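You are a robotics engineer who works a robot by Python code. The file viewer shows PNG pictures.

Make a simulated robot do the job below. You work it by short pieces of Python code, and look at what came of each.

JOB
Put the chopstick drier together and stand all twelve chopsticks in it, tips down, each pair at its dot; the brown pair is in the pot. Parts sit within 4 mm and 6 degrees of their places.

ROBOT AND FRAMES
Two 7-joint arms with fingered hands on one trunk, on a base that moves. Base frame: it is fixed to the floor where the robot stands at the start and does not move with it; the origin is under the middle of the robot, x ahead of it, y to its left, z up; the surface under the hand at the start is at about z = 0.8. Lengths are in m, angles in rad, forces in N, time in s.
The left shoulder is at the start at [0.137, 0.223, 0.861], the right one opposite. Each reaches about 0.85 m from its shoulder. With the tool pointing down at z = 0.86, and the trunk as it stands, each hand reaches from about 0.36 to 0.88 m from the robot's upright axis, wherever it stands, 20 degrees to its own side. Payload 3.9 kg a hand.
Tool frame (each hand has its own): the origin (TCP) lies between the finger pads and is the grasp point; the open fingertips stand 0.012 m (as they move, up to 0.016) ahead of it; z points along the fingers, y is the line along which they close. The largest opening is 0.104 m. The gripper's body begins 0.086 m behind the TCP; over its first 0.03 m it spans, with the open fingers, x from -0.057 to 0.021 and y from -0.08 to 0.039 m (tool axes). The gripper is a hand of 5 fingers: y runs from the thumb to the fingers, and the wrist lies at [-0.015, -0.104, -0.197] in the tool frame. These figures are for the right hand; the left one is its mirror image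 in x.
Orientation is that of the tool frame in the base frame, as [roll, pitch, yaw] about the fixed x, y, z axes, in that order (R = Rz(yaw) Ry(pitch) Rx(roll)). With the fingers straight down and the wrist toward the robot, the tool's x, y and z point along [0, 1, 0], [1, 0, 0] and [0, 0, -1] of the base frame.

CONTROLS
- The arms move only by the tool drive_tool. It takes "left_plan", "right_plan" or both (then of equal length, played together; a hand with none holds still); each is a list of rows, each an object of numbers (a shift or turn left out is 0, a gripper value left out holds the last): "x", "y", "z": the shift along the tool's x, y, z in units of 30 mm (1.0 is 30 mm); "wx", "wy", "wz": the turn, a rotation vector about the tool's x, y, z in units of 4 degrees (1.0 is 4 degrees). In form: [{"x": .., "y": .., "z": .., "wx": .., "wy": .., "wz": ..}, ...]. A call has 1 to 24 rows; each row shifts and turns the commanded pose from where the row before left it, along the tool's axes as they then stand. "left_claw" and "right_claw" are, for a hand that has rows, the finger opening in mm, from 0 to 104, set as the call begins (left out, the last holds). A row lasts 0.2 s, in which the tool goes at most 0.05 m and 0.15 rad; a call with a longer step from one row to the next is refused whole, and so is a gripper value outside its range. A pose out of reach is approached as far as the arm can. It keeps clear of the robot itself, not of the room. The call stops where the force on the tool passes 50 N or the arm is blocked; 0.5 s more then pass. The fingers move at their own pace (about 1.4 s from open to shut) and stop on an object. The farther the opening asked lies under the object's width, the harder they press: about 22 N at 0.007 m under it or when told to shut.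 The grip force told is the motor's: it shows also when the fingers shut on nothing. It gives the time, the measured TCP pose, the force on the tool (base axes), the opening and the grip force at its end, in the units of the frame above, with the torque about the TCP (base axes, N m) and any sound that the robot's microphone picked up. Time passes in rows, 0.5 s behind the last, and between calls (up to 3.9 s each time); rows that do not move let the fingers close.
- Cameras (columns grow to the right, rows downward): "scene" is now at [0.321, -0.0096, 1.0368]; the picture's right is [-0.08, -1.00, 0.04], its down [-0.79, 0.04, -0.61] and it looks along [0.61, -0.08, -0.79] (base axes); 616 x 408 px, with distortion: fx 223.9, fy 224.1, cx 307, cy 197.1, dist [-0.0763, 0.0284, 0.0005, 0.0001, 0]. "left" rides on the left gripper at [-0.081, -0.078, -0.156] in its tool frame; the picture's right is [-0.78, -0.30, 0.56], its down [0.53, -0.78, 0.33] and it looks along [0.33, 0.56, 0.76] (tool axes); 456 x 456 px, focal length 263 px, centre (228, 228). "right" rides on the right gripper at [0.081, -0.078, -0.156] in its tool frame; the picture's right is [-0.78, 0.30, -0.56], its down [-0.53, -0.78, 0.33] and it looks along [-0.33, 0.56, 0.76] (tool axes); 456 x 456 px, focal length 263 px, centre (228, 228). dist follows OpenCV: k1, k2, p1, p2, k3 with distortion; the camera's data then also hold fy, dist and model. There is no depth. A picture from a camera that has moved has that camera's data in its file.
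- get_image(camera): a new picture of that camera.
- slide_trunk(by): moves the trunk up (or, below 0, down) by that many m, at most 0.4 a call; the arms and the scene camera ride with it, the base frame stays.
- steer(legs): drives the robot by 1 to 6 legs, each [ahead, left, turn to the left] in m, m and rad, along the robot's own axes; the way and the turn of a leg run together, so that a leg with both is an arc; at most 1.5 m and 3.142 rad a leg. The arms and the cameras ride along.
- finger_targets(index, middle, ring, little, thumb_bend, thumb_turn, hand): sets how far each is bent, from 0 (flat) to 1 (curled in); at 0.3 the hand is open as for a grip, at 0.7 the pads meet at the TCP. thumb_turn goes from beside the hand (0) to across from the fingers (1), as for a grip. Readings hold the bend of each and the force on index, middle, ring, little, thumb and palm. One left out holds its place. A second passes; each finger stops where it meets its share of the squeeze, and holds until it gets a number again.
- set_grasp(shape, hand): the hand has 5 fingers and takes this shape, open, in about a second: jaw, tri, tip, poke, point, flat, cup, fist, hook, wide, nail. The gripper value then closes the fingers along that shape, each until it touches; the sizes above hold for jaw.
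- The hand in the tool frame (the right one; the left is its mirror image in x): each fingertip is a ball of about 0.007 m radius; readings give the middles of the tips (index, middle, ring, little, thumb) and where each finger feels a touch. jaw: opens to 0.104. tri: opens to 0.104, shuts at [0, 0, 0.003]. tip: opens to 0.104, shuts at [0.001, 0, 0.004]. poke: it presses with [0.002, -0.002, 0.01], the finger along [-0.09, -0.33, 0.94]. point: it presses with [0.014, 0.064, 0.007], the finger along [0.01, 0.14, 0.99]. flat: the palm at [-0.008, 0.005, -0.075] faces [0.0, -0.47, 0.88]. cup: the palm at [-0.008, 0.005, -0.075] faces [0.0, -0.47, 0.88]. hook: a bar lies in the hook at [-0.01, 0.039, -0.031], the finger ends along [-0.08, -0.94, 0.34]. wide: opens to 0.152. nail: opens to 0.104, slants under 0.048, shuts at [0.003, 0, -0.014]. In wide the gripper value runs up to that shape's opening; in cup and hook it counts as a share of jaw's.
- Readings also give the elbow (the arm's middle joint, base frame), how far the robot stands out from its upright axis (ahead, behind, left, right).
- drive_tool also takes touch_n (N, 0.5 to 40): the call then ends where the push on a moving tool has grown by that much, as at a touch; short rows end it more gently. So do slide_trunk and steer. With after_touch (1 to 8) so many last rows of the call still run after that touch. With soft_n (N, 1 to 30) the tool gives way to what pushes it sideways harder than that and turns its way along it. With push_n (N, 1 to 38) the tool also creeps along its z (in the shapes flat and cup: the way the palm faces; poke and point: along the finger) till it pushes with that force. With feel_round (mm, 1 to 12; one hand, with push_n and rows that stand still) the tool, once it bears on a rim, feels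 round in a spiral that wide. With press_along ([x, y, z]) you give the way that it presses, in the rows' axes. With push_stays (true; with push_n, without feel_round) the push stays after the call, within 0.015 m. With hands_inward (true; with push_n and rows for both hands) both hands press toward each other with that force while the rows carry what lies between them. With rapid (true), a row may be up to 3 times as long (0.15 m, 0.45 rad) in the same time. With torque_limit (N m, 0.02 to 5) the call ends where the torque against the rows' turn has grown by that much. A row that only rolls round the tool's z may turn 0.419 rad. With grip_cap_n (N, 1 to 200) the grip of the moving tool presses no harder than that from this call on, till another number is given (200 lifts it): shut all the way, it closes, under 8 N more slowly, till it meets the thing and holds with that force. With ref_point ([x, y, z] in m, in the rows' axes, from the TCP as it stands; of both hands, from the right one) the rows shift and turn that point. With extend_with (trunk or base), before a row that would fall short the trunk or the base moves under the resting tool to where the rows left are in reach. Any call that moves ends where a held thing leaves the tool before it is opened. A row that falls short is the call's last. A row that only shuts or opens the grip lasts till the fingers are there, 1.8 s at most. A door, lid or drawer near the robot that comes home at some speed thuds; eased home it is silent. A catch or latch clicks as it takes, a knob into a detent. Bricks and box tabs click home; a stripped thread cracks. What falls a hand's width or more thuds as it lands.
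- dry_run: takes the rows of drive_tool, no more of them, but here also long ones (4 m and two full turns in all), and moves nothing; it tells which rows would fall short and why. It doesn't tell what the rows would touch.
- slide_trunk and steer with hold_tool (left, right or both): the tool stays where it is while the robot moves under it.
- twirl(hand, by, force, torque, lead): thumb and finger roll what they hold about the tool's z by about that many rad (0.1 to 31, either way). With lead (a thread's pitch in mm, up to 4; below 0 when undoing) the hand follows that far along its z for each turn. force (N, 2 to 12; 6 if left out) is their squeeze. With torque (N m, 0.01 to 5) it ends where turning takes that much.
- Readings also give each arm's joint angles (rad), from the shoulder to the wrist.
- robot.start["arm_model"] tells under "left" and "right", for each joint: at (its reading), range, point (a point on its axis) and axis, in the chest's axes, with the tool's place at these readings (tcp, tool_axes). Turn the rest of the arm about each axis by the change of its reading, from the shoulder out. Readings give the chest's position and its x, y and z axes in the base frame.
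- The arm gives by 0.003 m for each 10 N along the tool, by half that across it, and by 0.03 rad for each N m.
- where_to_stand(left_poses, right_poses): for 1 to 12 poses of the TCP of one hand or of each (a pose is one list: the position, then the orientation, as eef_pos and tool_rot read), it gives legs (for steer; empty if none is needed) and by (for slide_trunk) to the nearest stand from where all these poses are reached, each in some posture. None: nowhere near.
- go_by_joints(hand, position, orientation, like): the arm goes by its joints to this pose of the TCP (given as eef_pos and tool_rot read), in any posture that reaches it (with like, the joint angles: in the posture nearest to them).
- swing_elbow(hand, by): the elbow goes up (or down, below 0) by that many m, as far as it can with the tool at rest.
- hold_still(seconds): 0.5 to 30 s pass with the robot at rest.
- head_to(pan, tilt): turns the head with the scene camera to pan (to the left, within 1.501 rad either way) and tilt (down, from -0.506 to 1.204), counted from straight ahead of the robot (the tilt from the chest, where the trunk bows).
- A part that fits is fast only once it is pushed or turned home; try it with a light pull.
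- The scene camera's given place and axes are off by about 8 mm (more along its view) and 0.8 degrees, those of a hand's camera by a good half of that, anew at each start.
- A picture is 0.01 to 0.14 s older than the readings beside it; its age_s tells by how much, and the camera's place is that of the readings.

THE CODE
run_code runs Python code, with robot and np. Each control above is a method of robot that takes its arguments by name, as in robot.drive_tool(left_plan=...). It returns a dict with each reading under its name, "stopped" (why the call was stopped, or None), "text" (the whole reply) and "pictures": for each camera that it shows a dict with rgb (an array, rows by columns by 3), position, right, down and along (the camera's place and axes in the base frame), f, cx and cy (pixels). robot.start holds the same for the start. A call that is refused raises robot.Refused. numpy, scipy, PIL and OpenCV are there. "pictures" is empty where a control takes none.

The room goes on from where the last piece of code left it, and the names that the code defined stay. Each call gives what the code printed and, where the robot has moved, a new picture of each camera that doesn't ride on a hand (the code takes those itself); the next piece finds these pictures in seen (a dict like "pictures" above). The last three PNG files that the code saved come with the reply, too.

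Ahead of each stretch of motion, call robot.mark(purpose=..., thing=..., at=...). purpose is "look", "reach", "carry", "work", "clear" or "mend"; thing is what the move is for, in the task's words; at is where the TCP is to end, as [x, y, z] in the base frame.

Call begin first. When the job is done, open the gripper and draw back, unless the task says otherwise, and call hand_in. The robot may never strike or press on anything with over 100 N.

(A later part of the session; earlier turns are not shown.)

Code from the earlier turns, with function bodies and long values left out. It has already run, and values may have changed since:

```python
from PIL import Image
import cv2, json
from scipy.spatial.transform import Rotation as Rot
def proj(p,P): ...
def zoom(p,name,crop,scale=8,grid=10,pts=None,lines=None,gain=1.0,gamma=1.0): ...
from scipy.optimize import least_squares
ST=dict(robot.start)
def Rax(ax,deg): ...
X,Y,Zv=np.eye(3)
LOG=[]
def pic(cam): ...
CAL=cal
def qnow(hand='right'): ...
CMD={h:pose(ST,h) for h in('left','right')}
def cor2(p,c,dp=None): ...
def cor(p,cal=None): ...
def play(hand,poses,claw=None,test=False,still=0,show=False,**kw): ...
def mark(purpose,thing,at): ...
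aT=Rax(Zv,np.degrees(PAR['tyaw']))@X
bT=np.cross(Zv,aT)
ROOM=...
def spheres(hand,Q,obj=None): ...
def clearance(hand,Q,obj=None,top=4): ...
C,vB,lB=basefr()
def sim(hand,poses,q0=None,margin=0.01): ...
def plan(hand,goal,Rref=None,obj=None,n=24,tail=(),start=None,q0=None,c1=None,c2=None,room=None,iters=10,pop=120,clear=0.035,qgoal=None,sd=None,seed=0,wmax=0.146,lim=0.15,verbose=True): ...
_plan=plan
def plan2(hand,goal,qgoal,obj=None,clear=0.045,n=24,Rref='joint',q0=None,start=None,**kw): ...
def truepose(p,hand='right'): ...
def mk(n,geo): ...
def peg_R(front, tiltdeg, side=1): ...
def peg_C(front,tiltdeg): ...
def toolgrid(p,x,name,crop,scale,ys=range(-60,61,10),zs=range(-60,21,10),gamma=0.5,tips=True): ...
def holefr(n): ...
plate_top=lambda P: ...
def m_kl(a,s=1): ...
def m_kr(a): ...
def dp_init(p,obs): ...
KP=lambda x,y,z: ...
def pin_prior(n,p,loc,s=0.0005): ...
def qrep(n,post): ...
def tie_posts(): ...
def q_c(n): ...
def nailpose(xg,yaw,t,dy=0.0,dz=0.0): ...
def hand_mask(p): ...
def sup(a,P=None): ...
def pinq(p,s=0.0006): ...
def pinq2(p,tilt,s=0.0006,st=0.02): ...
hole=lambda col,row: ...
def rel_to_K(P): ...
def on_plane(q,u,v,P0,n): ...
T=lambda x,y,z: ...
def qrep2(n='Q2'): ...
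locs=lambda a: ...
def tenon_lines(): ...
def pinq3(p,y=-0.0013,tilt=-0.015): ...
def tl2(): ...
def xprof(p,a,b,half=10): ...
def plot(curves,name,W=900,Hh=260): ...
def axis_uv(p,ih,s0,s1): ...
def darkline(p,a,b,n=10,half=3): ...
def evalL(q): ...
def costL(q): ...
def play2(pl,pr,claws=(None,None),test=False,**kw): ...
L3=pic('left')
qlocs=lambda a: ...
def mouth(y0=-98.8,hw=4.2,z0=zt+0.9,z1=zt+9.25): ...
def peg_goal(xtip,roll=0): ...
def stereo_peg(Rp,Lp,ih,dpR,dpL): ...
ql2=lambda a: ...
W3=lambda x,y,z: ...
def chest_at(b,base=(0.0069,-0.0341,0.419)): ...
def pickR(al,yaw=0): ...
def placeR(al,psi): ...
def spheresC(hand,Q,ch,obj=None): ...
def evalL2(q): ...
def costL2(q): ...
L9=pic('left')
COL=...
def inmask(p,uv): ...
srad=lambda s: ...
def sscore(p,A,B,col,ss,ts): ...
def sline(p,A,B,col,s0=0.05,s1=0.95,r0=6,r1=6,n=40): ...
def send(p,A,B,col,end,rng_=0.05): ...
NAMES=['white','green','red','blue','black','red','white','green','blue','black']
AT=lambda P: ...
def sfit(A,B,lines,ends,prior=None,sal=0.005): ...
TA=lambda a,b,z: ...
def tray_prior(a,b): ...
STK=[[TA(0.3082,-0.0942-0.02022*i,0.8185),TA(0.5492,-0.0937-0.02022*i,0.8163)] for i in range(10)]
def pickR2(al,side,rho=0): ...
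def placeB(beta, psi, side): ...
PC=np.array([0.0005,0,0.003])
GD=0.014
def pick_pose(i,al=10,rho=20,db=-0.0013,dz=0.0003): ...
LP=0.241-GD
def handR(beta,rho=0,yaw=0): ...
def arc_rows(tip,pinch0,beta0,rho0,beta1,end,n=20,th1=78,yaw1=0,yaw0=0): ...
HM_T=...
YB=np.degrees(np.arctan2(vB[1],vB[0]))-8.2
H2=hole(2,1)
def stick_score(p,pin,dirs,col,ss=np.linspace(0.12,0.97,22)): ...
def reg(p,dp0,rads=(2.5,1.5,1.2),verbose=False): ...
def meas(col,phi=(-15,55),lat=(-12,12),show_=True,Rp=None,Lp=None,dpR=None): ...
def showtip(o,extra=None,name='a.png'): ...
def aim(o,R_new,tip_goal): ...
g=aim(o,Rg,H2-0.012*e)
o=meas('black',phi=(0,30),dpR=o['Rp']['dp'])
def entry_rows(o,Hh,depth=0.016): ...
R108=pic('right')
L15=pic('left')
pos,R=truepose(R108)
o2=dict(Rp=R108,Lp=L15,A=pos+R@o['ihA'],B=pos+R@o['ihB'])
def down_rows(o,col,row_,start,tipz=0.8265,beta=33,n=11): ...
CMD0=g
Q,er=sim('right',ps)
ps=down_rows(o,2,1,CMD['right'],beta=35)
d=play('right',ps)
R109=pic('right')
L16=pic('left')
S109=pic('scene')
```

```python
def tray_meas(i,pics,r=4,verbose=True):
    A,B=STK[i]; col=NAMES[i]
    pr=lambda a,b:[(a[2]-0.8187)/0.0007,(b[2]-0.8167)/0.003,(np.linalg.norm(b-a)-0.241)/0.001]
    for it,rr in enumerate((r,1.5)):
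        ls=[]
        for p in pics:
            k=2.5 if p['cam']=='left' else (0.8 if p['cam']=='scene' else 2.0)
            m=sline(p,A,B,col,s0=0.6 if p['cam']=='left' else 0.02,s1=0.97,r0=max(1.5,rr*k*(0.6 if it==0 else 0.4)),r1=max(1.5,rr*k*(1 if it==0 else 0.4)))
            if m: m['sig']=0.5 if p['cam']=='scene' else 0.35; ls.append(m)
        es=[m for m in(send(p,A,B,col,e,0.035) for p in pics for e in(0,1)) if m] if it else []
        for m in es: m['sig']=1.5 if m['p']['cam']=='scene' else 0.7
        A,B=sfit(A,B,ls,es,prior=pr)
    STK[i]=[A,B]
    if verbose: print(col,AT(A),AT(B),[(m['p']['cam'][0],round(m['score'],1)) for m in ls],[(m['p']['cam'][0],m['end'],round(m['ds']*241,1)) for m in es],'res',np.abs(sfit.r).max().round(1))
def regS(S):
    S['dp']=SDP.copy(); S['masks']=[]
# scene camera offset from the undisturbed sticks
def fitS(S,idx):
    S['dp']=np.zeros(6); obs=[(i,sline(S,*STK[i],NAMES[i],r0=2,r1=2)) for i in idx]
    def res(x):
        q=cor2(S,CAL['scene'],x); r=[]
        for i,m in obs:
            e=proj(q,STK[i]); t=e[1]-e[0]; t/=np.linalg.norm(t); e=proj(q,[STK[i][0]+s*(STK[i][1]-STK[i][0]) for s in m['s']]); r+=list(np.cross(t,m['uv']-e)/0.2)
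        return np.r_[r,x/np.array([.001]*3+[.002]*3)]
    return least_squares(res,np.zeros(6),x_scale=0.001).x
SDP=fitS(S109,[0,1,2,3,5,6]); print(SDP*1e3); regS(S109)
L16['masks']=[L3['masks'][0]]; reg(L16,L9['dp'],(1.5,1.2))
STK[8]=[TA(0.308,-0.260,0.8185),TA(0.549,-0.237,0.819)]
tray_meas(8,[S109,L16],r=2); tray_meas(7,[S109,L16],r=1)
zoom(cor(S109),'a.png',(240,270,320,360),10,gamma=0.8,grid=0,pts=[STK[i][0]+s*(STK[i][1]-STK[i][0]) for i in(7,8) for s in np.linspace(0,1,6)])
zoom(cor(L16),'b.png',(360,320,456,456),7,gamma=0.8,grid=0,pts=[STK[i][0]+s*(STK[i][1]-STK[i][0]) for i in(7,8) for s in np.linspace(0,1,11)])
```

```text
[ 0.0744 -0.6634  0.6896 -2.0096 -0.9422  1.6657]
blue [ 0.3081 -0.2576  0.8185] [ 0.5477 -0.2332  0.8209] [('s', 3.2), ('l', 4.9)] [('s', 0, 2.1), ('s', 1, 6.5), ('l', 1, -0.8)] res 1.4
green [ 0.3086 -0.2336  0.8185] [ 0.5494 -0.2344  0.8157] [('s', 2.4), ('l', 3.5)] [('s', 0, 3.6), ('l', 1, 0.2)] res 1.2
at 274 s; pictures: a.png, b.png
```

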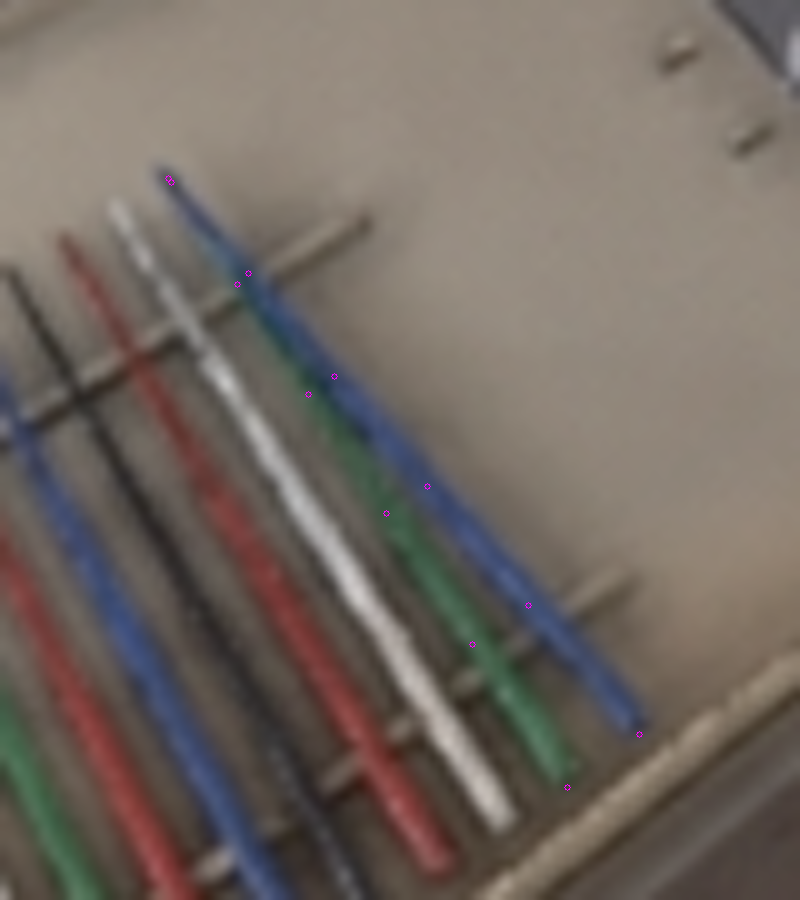

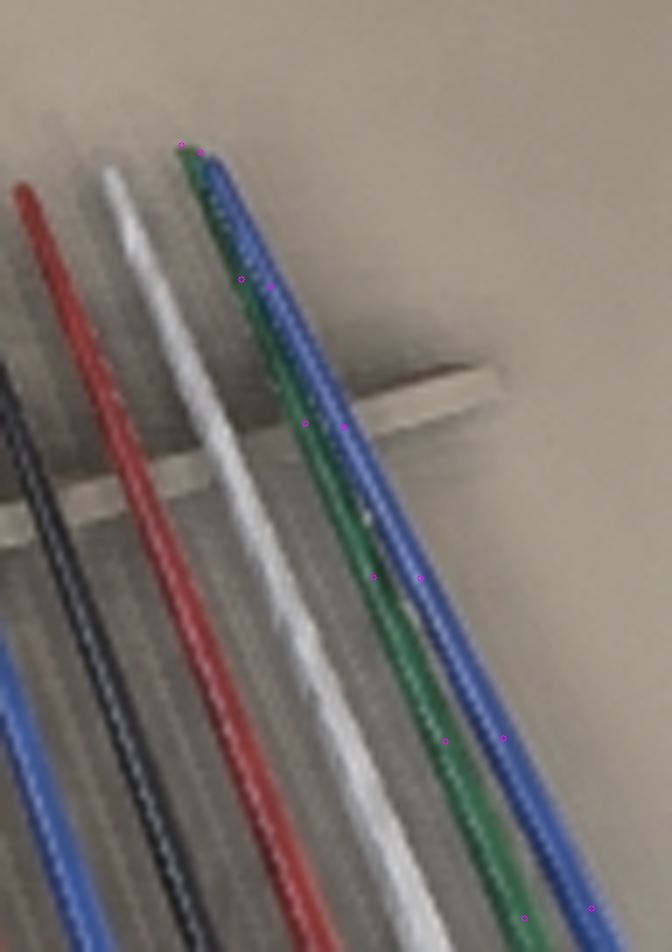

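```python
import inspect
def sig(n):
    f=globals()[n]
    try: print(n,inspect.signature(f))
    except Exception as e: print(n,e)
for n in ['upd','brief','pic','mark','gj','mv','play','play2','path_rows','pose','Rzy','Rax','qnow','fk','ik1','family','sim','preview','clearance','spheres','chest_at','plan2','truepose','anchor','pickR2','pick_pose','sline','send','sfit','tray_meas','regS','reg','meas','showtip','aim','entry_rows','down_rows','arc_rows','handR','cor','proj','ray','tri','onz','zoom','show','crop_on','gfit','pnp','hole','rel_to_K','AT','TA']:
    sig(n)
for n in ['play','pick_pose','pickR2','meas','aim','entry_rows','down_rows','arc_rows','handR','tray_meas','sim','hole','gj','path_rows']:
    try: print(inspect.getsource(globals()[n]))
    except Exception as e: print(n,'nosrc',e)
```

```text
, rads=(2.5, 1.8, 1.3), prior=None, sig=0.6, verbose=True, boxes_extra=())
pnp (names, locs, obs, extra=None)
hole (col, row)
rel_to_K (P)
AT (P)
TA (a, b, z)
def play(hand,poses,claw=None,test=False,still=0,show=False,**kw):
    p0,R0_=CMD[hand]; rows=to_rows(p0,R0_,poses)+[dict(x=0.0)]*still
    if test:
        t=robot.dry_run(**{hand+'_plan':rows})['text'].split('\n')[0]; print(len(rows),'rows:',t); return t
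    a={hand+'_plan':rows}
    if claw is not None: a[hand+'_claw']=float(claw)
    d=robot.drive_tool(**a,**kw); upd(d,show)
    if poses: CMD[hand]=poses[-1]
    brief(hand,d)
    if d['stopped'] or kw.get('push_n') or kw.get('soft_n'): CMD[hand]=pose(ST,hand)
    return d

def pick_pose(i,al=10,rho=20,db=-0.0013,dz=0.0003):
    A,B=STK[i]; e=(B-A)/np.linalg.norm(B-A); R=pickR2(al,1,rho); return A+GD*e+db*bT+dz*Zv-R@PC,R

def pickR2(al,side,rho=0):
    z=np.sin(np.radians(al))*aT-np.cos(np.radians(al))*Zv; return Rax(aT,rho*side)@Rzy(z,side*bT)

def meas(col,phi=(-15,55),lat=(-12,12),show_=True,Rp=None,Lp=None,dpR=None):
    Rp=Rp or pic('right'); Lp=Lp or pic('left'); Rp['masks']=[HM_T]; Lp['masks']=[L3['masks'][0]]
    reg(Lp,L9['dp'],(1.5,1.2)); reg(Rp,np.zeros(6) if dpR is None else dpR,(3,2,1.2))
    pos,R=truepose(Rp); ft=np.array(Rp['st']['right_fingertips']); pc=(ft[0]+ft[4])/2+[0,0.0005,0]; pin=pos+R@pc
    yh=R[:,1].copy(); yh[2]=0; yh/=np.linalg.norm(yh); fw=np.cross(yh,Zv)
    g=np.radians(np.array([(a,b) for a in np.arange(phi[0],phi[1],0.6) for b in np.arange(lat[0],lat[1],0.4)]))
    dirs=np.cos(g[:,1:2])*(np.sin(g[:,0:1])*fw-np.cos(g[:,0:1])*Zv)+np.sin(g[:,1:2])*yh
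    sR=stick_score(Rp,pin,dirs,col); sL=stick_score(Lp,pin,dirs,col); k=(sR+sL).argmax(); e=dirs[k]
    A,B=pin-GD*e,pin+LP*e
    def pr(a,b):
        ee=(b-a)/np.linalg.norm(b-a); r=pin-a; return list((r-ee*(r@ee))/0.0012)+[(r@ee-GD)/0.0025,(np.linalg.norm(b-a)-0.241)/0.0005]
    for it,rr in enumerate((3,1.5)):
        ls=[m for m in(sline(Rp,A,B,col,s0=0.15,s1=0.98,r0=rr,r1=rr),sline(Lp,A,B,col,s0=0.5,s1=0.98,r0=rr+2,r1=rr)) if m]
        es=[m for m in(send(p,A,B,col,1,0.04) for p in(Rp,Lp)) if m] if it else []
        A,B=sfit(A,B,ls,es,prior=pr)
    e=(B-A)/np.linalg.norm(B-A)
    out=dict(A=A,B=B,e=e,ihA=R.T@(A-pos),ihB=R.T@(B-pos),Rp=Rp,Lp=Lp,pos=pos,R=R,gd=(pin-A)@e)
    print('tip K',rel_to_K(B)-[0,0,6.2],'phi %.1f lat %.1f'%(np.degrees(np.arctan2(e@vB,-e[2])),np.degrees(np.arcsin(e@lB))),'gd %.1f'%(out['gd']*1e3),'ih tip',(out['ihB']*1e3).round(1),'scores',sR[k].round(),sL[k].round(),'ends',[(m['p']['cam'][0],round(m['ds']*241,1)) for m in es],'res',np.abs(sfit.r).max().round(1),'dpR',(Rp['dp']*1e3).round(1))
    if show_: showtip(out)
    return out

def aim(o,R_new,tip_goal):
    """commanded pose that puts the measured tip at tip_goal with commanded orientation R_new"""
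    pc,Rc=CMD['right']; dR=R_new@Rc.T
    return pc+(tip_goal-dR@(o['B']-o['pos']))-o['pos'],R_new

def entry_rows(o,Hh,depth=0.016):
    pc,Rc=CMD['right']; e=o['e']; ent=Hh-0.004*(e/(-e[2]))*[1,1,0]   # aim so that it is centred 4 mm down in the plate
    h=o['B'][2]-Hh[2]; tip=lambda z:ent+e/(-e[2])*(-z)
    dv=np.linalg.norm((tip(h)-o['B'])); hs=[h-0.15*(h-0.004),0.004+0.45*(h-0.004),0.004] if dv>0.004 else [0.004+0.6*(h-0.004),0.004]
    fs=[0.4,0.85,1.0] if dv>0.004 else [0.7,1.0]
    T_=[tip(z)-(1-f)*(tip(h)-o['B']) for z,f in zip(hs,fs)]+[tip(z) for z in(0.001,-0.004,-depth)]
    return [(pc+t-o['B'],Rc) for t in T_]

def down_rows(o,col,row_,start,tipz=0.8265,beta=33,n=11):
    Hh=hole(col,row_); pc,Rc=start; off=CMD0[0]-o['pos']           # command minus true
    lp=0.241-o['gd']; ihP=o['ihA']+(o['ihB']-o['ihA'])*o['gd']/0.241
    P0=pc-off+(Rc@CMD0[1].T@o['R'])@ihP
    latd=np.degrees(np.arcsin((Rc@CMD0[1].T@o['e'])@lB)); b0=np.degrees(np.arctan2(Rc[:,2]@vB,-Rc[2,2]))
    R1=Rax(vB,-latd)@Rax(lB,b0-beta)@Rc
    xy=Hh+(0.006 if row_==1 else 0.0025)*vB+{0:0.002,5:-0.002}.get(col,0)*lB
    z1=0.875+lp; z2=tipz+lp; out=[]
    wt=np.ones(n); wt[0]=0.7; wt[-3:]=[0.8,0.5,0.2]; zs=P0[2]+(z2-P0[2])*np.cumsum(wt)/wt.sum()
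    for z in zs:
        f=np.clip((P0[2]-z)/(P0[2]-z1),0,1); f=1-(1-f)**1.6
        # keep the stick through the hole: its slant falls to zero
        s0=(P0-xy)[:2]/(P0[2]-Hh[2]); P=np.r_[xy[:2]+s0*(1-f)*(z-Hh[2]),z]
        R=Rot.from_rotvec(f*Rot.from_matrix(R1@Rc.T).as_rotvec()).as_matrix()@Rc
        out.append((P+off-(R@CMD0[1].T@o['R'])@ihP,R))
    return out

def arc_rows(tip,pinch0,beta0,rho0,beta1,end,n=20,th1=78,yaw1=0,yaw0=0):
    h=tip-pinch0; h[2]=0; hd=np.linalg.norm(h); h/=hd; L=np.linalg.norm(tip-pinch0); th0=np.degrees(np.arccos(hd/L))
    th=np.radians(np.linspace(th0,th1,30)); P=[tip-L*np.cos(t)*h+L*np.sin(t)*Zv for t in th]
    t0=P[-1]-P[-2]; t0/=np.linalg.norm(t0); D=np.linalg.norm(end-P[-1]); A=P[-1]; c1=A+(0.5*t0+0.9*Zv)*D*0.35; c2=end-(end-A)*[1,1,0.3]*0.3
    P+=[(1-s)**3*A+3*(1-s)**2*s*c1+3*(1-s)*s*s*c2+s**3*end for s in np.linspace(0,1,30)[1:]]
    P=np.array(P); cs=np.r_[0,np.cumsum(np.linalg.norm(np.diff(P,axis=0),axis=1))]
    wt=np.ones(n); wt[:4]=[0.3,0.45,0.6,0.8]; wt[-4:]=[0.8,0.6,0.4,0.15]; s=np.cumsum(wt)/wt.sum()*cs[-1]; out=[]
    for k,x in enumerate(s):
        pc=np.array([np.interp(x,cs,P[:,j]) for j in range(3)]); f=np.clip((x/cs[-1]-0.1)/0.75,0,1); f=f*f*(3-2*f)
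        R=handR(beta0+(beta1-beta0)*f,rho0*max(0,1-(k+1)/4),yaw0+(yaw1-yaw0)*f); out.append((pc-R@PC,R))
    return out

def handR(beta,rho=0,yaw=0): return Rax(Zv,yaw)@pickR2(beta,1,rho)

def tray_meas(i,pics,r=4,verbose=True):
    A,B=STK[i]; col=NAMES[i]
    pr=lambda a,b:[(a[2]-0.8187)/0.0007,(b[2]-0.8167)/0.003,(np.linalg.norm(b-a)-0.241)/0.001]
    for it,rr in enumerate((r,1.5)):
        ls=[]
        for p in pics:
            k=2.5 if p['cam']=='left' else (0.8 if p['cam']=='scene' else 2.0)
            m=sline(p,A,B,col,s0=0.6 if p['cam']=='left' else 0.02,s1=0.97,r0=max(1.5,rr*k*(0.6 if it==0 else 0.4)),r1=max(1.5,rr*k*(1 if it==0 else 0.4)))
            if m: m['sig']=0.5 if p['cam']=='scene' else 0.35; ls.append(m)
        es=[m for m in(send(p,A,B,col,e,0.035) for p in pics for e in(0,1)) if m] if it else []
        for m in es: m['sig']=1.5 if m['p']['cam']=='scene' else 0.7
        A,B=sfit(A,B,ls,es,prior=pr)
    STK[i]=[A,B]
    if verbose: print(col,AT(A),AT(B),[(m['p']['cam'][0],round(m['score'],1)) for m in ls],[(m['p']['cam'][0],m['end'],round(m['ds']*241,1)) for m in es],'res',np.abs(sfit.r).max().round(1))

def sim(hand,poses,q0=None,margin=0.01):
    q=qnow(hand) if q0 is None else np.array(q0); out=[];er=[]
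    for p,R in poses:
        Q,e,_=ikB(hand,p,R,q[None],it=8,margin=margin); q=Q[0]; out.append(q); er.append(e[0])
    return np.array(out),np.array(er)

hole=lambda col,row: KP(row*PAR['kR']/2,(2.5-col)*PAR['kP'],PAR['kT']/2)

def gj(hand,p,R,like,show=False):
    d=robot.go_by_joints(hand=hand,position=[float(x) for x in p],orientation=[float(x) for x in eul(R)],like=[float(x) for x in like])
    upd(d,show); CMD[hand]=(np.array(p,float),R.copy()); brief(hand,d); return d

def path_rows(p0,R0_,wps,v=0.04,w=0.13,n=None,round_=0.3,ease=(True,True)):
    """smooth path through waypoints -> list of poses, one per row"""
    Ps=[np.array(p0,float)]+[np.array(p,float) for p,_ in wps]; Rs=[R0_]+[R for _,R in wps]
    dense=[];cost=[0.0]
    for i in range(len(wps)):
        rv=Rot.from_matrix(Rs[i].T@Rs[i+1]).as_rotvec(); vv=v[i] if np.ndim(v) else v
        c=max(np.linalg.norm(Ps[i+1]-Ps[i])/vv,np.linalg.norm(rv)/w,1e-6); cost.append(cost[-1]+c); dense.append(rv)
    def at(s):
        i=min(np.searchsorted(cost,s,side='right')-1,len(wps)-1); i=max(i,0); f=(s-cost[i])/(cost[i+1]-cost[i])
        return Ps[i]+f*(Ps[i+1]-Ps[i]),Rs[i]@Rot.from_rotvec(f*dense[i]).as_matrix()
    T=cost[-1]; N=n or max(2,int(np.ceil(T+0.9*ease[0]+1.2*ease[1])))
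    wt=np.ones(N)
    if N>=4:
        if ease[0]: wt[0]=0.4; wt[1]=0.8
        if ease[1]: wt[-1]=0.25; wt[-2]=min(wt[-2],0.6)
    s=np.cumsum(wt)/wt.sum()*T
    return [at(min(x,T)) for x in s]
at 274 s; pictures: none, as the robot has not moved
```

```python
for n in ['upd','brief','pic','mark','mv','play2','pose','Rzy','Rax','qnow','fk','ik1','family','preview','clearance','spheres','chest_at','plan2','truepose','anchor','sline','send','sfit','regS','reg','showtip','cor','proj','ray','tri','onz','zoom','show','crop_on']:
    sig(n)
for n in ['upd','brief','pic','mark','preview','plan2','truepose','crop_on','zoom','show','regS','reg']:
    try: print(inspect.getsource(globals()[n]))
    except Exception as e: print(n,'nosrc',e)
print(PC,GD,LP,NAMES,COL,YB)
print(CMD['right'], qnow('right'))
for i in range(10): print(i,NAMES[i],AT(STK[i][0]),AT(STK[i][1]))
```

```text
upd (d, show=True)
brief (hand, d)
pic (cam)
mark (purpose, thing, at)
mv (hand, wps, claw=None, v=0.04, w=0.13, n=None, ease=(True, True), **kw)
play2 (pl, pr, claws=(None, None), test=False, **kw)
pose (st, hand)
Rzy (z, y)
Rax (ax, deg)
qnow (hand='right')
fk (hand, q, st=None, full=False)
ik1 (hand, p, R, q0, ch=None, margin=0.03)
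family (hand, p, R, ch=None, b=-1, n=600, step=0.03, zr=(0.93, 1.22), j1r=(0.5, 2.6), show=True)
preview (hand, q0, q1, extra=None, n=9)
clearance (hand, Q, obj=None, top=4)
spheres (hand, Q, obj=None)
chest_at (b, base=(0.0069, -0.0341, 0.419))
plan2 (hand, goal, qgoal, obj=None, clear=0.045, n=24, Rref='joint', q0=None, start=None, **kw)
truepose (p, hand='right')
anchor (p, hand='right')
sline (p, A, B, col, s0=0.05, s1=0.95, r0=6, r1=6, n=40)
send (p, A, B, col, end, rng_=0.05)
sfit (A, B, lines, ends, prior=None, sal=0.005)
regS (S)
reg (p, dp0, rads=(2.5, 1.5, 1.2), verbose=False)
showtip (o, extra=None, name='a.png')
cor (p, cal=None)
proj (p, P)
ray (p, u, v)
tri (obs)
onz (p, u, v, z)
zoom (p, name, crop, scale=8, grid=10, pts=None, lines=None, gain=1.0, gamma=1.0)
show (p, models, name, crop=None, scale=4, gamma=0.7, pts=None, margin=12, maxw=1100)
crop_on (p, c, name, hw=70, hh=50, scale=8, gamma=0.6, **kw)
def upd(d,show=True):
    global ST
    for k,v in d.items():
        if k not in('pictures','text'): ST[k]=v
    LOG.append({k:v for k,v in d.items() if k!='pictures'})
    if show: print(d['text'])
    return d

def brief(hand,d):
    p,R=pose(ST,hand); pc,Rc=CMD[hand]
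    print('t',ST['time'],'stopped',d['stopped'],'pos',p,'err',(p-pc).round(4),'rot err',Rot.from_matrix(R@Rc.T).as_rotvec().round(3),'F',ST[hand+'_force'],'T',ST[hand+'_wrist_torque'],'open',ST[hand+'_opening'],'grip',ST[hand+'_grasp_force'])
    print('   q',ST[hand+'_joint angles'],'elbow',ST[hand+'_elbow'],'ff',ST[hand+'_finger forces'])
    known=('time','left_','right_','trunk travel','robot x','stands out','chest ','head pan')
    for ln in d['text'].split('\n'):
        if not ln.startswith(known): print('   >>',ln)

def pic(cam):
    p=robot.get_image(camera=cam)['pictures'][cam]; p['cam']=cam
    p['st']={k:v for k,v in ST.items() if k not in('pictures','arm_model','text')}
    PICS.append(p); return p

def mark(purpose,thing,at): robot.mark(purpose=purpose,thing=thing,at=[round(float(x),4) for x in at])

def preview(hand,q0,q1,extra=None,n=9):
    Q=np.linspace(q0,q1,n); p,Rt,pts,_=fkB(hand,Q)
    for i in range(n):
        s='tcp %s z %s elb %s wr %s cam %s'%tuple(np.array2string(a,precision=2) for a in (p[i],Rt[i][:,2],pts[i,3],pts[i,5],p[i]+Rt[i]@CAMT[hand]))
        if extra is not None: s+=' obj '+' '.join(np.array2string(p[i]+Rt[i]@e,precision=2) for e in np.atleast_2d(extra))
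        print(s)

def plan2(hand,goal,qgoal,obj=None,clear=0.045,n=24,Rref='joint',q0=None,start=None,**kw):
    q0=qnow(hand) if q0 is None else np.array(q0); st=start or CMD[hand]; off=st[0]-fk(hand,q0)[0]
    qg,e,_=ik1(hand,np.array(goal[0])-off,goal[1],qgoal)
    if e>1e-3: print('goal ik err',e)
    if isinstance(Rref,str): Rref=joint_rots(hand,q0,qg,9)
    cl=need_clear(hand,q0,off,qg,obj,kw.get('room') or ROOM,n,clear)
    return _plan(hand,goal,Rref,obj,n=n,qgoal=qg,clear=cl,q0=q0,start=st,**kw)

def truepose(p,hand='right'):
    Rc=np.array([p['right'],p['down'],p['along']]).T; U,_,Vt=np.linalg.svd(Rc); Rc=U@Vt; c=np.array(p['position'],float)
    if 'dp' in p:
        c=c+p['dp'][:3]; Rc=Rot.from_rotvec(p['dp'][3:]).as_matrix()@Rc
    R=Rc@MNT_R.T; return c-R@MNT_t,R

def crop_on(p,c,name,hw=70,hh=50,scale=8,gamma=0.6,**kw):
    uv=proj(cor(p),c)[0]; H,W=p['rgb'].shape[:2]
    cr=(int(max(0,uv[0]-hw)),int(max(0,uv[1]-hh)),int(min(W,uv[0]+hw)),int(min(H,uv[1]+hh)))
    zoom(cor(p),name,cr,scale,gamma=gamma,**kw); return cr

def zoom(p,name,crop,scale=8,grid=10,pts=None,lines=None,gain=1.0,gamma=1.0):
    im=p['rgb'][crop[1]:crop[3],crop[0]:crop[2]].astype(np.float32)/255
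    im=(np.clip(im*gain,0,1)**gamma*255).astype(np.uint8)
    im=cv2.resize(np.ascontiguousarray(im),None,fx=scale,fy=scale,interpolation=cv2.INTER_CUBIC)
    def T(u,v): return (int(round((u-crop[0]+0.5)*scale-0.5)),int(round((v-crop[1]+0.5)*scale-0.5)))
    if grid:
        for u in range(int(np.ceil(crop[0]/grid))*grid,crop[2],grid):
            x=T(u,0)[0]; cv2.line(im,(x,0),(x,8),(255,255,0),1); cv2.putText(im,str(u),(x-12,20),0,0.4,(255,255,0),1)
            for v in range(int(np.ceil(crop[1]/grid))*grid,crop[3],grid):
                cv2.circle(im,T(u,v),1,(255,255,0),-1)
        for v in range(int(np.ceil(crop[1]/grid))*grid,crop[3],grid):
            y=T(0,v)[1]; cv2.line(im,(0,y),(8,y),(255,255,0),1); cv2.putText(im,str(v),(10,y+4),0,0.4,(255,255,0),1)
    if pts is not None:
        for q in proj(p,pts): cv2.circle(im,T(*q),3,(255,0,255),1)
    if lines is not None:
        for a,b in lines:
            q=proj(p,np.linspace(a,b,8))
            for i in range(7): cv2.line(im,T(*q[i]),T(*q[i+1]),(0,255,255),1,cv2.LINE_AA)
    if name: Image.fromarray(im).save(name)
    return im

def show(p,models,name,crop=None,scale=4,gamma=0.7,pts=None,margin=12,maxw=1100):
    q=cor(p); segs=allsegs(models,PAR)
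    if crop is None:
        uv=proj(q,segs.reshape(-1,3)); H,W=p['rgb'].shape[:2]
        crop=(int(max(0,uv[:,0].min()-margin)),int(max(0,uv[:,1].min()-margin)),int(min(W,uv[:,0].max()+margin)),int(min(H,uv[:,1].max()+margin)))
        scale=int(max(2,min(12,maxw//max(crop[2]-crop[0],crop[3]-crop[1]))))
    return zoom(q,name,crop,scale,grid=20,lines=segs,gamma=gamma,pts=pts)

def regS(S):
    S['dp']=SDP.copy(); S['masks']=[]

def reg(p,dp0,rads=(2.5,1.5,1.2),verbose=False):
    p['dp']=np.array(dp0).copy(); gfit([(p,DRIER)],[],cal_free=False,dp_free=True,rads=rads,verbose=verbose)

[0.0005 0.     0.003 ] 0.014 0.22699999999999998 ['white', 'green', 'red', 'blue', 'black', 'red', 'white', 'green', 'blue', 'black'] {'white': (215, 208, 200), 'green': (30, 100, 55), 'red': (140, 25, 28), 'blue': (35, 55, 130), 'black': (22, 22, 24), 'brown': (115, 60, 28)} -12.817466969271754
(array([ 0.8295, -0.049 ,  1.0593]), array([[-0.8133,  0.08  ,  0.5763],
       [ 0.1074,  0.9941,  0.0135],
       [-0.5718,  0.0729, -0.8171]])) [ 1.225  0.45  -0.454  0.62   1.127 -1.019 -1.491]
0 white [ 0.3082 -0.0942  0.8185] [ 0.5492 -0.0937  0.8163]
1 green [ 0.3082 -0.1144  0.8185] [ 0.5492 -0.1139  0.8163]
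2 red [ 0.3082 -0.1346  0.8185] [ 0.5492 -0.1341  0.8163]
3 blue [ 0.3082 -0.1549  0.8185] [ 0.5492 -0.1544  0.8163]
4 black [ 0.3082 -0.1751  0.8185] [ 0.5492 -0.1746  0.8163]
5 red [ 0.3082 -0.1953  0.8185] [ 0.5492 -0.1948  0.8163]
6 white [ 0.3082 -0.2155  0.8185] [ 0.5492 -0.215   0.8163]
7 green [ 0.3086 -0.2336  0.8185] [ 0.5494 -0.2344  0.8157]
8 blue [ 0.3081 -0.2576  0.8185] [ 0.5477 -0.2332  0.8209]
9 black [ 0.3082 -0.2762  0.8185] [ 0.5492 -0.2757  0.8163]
at 274 s; pictures: none, as the robot has not moved
```

```python
STK[7]=[TA(0.3082,-0.2357,0.8185),TA(0.5492,-0.2352,0.8163)]
S=pic('scene'); Lp=pic('left'); Rp=pic('right')
Image.fromarray(cv2.resize(S['rgb'],None,fx=2,fy=2,interpolation=cv2.INTER_CUBIC)).save('a.png')
Image.fromarray(cv2.resize(Lp['rgb'],None,fx=2,fy=2,interpolation=cv2.INTER_CUBIC)).save('b.png')
Image.fromarray(cv2.resize(Rp['rgb'],None,fx=2,fy=2,interpolation=cv2.INTER_CUBIC)).save('c.png')
print(ST['right_fingertips'],ST['right_opening'],ST['right_grasp_force'])
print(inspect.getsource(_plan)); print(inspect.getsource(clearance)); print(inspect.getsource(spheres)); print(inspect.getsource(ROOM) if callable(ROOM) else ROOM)
```

```text
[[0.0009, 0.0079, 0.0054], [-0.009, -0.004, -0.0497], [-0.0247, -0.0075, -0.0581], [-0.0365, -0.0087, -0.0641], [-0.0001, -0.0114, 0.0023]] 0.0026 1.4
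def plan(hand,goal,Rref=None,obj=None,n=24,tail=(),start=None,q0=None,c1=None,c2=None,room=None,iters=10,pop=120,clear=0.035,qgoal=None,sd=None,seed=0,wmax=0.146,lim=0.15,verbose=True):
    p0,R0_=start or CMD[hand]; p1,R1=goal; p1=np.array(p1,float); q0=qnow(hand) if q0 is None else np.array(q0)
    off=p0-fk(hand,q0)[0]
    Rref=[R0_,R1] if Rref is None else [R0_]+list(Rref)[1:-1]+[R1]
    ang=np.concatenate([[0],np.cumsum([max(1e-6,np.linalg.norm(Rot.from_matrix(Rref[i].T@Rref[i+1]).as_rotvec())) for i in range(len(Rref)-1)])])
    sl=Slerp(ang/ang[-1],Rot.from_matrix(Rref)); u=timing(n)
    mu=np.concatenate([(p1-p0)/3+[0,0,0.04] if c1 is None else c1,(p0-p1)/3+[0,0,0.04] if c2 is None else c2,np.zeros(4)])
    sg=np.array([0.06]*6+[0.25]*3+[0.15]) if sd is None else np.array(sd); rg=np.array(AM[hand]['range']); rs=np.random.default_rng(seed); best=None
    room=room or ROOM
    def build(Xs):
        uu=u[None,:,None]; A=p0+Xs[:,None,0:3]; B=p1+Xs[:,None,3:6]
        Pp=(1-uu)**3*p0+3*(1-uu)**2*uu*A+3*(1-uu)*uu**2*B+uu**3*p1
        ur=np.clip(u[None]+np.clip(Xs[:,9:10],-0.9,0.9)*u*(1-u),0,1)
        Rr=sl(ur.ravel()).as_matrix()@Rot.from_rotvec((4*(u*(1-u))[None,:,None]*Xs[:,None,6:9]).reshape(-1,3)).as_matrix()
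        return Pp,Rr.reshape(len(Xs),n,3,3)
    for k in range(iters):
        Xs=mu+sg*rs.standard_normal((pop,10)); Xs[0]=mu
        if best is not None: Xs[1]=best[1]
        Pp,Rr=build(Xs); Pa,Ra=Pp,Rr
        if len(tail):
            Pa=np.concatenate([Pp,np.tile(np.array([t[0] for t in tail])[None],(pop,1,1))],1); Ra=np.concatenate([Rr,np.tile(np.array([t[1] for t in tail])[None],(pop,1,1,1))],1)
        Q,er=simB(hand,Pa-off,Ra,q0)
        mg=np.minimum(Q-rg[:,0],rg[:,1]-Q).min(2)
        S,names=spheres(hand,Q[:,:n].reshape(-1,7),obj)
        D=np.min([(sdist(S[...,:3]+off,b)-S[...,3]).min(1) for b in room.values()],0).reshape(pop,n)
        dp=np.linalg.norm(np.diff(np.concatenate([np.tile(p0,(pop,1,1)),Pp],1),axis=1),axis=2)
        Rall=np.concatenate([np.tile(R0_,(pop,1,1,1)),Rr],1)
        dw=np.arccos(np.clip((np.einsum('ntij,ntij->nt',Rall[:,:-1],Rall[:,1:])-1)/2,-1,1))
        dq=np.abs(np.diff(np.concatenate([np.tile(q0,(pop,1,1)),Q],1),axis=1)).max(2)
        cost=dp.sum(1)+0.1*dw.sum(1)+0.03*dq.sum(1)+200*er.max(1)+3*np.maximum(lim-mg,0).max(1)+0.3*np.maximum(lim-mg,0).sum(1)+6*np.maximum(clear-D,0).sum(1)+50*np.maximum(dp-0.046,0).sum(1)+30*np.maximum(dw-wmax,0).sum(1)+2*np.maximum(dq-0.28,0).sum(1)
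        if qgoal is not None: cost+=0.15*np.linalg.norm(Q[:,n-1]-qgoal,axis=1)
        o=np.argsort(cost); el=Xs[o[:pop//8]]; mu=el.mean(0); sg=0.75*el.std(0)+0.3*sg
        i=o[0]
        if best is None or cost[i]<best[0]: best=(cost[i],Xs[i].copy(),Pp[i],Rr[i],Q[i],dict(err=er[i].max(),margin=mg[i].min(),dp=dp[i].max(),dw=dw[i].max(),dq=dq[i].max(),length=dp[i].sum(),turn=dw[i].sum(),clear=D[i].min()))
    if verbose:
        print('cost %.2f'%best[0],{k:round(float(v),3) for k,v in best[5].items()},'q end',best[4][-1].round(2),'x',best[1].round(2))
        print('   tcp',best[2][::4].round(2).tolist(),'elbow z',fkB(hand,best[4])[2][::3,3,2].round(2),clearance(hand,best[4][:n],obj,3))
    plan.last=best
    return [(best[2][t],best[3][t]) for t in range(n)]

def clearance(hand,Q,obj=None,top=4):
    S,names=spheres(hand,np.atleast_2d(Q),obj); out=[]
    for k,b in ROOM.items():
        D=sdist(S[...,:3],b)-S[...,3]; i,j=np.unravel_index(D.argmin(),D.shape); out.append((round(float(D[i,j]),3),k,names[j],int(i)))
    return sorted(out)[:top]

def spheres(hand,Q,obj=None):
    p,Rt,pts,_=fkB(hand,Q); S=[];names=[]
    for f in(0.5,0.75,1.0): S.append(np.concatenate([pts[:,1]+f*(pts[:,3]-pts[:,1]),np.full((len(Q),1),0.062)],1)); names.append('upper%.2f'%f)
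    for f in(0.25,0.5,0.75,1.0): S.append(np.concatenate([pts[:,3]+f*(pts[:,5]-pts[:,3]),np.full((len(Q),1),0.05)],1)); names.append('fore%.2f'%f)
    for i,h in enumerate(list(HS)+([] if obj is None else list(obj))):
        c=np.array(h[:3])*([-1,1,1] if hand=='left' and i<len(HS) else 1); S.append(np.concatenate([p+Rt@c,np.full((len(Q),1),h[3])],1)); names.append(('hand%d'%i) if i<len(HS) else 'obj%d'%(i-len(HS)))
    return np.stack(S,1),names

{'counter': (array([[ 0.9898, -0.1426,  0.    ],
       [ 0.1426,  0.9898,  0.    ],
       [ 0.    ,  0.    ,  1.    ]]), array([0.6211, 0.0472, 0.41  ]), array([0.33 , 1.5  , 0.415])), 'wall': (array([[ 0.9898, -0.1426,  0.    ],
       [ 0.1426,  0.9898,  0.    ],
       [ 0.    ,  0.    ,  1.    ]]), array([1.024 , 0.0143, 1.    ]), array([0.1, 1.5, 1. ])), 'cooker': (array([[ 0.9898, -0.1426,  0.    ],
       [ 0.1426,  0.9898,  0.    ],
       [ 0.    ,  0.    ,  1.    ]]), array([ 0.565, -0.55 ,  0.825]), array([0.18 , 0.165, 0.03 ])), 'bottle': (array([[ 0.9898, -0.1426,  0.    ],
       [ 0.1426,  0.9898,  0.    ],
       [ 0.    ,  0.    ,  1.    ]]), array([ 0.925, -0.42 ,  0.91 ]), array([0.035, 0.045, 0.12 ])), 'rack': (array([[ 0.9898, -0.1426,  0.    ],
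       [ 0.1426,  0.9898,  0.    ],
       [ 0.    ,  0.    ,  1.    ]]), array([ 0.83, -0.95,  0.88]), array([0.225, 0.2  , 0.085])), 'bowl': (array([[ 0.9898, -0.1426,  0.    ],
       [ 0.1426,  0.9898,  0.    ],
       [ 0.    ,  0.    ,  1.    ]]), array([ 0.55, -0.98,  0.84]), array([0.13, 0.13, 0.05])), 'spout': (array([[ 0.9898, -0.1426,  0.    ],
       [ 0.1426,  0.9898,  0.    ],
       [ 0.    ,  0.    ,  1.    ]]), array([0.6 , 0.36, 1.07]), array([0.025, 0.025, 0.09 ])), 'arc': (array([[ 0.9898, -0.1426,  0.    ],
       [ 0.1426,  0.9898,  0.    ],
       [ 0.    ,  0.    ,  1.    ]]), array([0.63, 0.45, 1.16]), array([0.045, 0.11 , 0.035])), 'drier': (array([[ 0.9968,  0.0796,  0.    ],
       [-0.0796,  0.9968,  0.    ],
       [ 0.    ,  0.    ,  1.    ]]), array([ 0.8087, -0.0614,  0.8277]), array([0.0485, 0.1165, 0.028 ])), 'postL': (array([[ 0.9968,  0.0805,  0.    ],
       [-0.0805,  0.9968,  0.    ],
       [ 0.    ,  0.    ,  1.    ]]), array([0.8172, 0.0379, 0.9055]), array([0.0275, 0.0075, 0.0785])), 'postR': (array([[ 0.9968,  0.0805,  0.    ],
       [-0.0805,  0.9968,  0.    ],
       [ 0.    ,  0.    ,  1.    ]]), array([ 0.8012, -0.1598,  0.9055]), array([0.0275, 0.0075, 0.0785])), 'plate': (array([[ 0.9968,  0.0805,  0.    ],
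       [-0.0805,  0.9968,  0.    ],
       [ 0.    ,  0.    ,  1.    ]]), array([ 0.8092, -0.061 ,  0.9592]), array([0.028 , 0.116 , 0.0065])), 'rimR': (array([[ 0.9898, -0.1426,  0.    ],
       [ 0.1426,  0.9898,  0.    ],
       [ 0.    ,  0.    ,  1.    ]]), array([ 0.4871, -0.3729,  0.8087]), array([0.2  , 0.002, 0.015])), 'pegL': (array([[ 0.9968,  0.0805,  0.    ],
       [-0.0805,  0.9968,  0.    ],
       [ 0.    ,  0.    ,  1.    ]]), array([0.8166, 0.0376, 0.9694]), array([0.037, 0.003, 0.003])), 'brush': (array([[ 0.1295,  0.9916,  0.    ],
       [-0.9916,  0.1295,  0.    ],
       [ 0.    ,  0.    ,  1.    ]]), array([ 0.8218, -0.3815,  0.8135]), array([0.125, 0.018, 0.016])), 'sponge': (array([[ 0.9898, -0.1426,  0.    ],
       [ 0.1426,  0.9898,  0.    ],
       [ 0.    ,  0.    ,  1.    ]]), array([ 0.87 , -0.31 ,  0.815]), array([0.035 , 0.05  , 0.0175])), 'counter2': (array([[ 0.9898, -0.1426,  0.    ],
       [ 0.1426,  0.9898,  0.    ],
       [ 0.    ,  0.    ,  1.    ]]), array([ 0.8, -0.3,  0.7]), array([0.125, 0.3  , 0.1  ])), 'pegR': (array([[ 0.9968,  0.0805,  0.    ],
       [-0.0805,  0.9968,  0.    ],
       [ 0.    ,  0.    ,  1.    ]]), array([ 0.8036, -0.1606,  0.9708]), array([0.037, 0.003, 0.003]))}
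at 274 s; pictures: a.png, b.png, c.png
```

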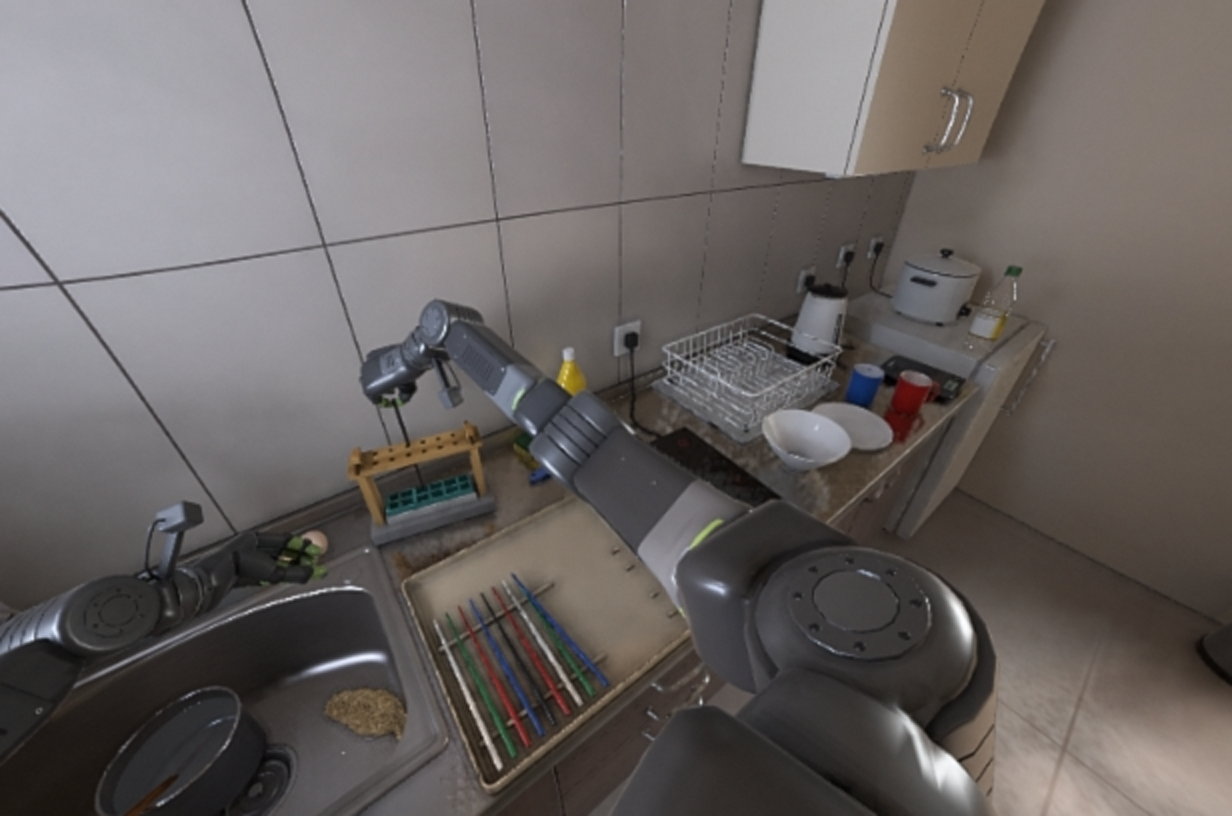

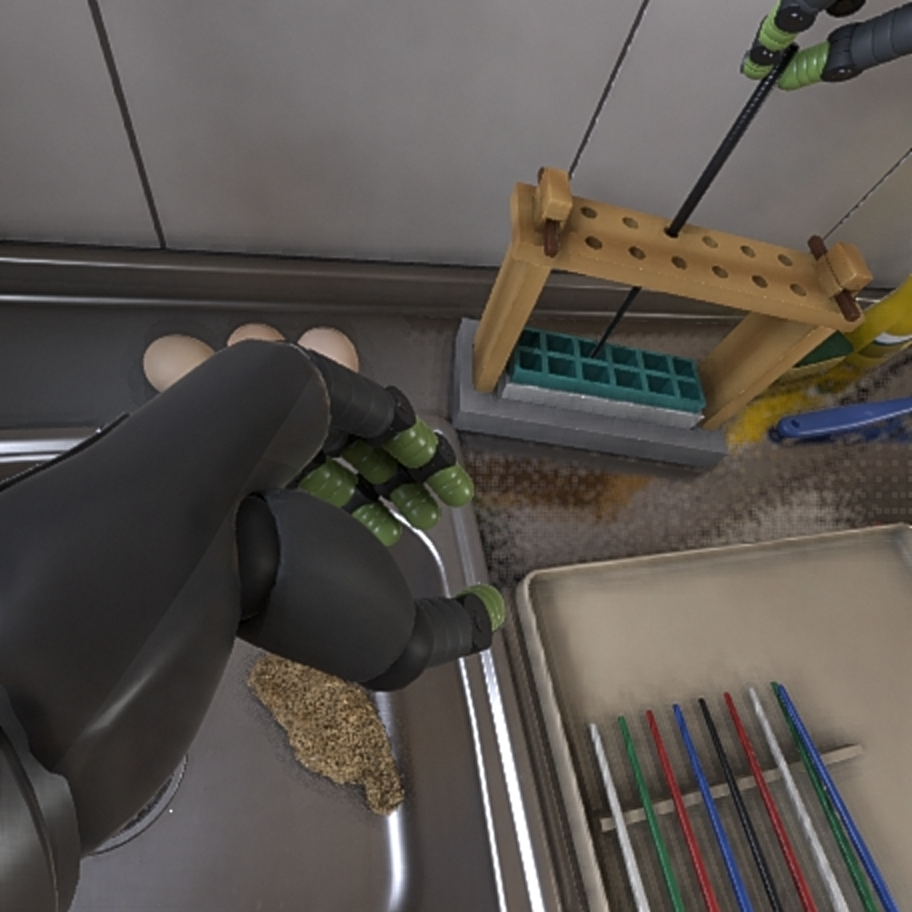

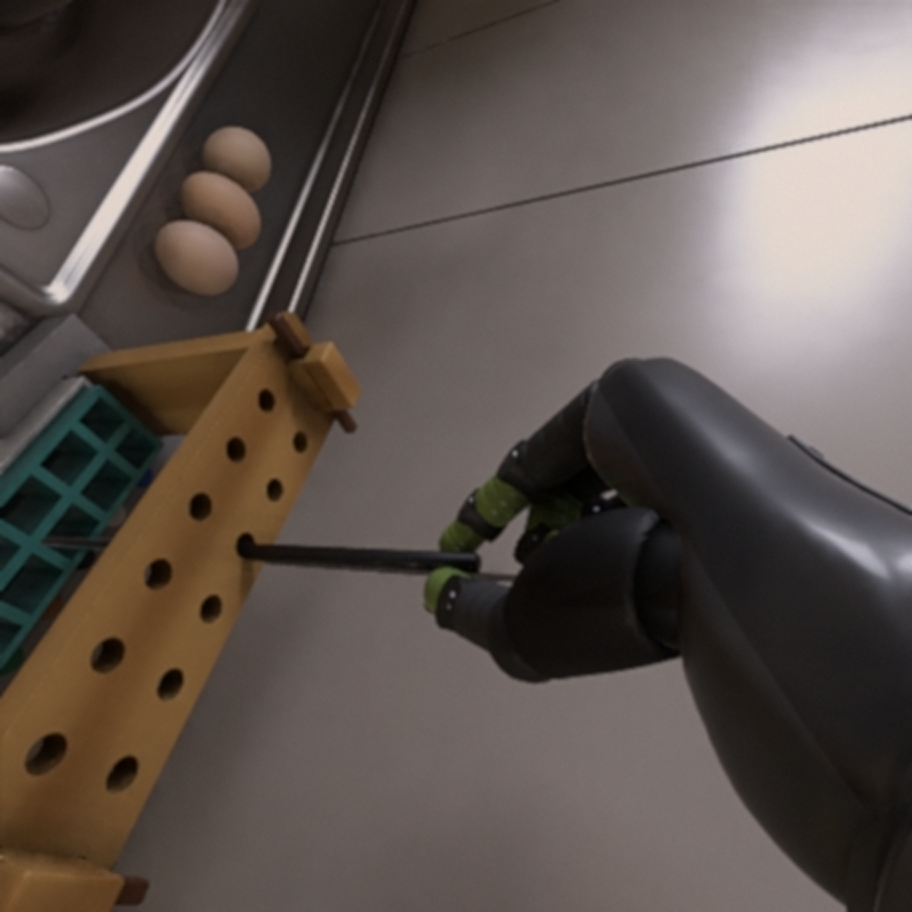

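```python
def pick_pose2(i,al=10,rho=20,db=0.0003,dz=0.0008):
    A,B=STK[i]; e=(B-A)/np.linalg.norm(B-A); yaw=np.degrees(np.arctan2(e@bT,e@aT))
    R=handR(al,rho,yaw); lft=Rax(Zv,yaw)@bT
    return A+GD*e+db*lft+dz*Zv-R@PC,R
def tipsrel(i,pos,R,ft=None):
    A,B=STK[i]; e=(B-A)/np.linalg.norm(B-A); lf=np.cross(Zv,e); lf/=np.linalg.norm(lf); up=np.cross(e,lf)
    ft=np.array(ST['right_fingertips'] if ft is None else ft); out=[]
    for k in(0,4):
        w=pos+R@ft[k]-A; out.append(np.array([w@e,w@lf,w@up])*1e3)
    return np.array(out).round(1)
QP=np.array([-0.6,0.65,0.36,1.85,1.77,-1.2,-1.74])
pp,Rp_=pick_pose2(8); hov=(pp+0.022*Zv,Rp_)
print(pp,tipsrel(8,pp,Rp_,[[0.0009,0.0099,0.0054]]*4+[[0,-0.012,0.0023]]))
print([ (l['right_fingertips'][0],l['right_fingertips'][4],l['right_opening']) for l in LOG[-12:]])
pc,Rc=CMD['right']
clr=[(pc,Rc)]*3+[(pc+f*(0.028*Zv-0.022*vB),Rc) for f in(0.2,0.55,1.0)]
Q,er=sim('right',clr); print(Q[-1],er.max())
ps=plan2('right',hov,QP,None,clear=0.04,n=20,q0=Q[-1],start=clr[-1])
print(plan.last[4][::2].round(2))
```

```text
[ 0.3555 -0.2083  0.8223] [[ 14.   10.4   1.9]
 [ 14.3 -11.2  -2.6]]
[([0.0033, 0.0157, -0.0141], [0.0031, -0.0167, -0.0151], 0.0166), ([-0.0003, 0.056, 0.0031], [0.0002, -0.0578, 0.0022], 0.0887), ([0.0, 0.0581, 0.0021], [0.0003, -0.0599, 0.0016], 0.0965), ([0.001, 0.0087, 0.0039], [0.0007, -0.0139, 0.0036], 0.0102), ([0.0004, 0.0099, 0.0037], [0.0005, -0.012, 0.0033], 0.0081), ([0.0018, 0.0065, 0.0049], [0.0, -0.0104, 0.003], 0.0012), ([0.0009, 0.0079, 0.0054], [0.0017, -0.0109, 0.0029], 0.0009), ([0.0009, 0.0079, 0.0054], [-0.0001, -0.0114, 0.0023], 0.0005), ([0.0009, 0.0079, 0.0054], [-0.0001, -0.0114, 0.0023], 0.0026), ([0.0009, 0.0079, 0.0054], [-0.0001, -0.0114, 0.0023], 0.0026), ([0.0009, 0.0079, 0.0054], [-0.0001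, -0.0114, 0.0023], 0.0026), ([0.0009, 0.0079, 0.0054], [-0.0001, -0.0114, 0.0023], 0.0026)]
[ 1.1684  0.51   -0.4652  0.8501  1.0927 -1.0859 -1.3217] 1.0023998685480508e-12
cost 0.66 {'err': 0.0, 'margin': 0.589, 'dp': 0.037, 'dw': 0.068, 'dq': 0.136, 'length': 0.539, 'turn': 0.673, 'clear': 0.003} q end [-0.56  0.7   0.32  1.88  1.78 -1.24 -1.7 ] x [-0.06 -0.03 -0.04  0.18  0.06  0.13 -0.05  0.09 -0.05  0.36]
   tcp [[0.8, -0.05, 1.08], [0.74, -0.07, 1.05], [0.65, -0.11, 1.01], [0.54, -0.15, 0.96], [0.42, -0.19, 0.89]] elbow z [1.16 1.15 1.11 1.07 1.05 1.04 1.04] [(0.003, 'counter', 'hand0', 19), (0.08, 'plate', 'hand0', 4), (0.09, 'postR', 'hand0', 5)]
[[ 1.16  0.52 -0.45  0.84  1.13 -1.12 -1.35]
 [ 1.12  0.55 -0.41  0.87  1.24 -1.22 -1.39]
 [ 1.02  0.61 -0.35  0.97  1.35 -1.31 -1.39]
 [ 0.87  0.68 -0.29  1.12  1.45 -1.37 -1.36]
 [ 0.68  0.74 -0.21  1.29  1.56 -1.39 -1.33]
 [ 0.46  0.8  -0.11  1.45  1.66 -1.37 -1.32]
 [ 0.2   0.84  0.01  1.6   1.74 -1.34 -1.36]
 [-0.07  0.84  0.13  1.73  1.79 -1.3  -1.43]
 [-0.33  0.8   0.25  1.83  1.8  -1.27 -1.54]
 [-0.53  0.72  0.31  1.88  1.78 -1.25 -1.67]]
at 274 s; pictures: none, as the robot has not moved
```

```python
mark('clear','black chopstick',clr[-1][0])
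d=play('right',clr,claw=14)
Lp=pic('left'); 
mark('reach','blue chopstick',pp)
d=play('right',ps,claw=8)
R110=pic('right'); L17=pic('left'); S110=pic('scene')
Image.fromarray(cv2.resize(L17['rgb'],None,fx=2,fy=2,interpolation=cv2.INTER_CUBIC)).save('b.png')
Image.fromarray(cv2.resize(R110['rgb'],None,fx=2,fy=2,interpolation=cv2.INTER_CUBIC)).save('c.png')
print(ST['right_fingertips'])
```

```text
t 276.7 stopped None pos [ 0.8081 -0.048   1.089 ] err [ 0.0006 -0.0007  0.0017] rot err [-0.002  0.002  0.004] F [-0.1, 0.3, 0.5] T [0.01, 0.0, 0.03] open 0.014 grip 0.1
   q [1.168, 0.513, -0.463, 0.859, 1.091, -1.096, -1.319] elbow [0.4221, -0.2572, 1.1656] ff [0.1, 0.0, 0.1, 0.1, 0.0, 0.1]
   >> right joints allow a turn about the tool's z of: [2.967, -0.349]
t 281.7 stopped None pos [ 0.355  -0.2078  0.8442] err [-0.0005  0.0005 -0.0001] rot err [ 0.001 -0.002  0.006] F [-0.6, -0.1, 0.6] T [0.04, -0.03, 0.05] open 0.0096 grip 0.1
   q [-0.562, 0.7, 0.321, 1.885, 1.777, -1.244, -1.703] elbow [0.0908, -0.4752, 1.0471] ff [0.0, 0.0, 0.0, 0.0, 0.0, 0.0]
   >> right joints allow a turn about the tool's z of: [1.92, -2.618]
[[0.0016, 0.0116, 0.0042], [-0.0088, -0.0044, -0.0461], [-0.0251, -0.0071, -0.0547], [-0.0359, -0.0084, -0.0616], [-0.0004, -0.0119, 0.0037]]
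at 282 s; pictures: scene, b.png, c.png
```

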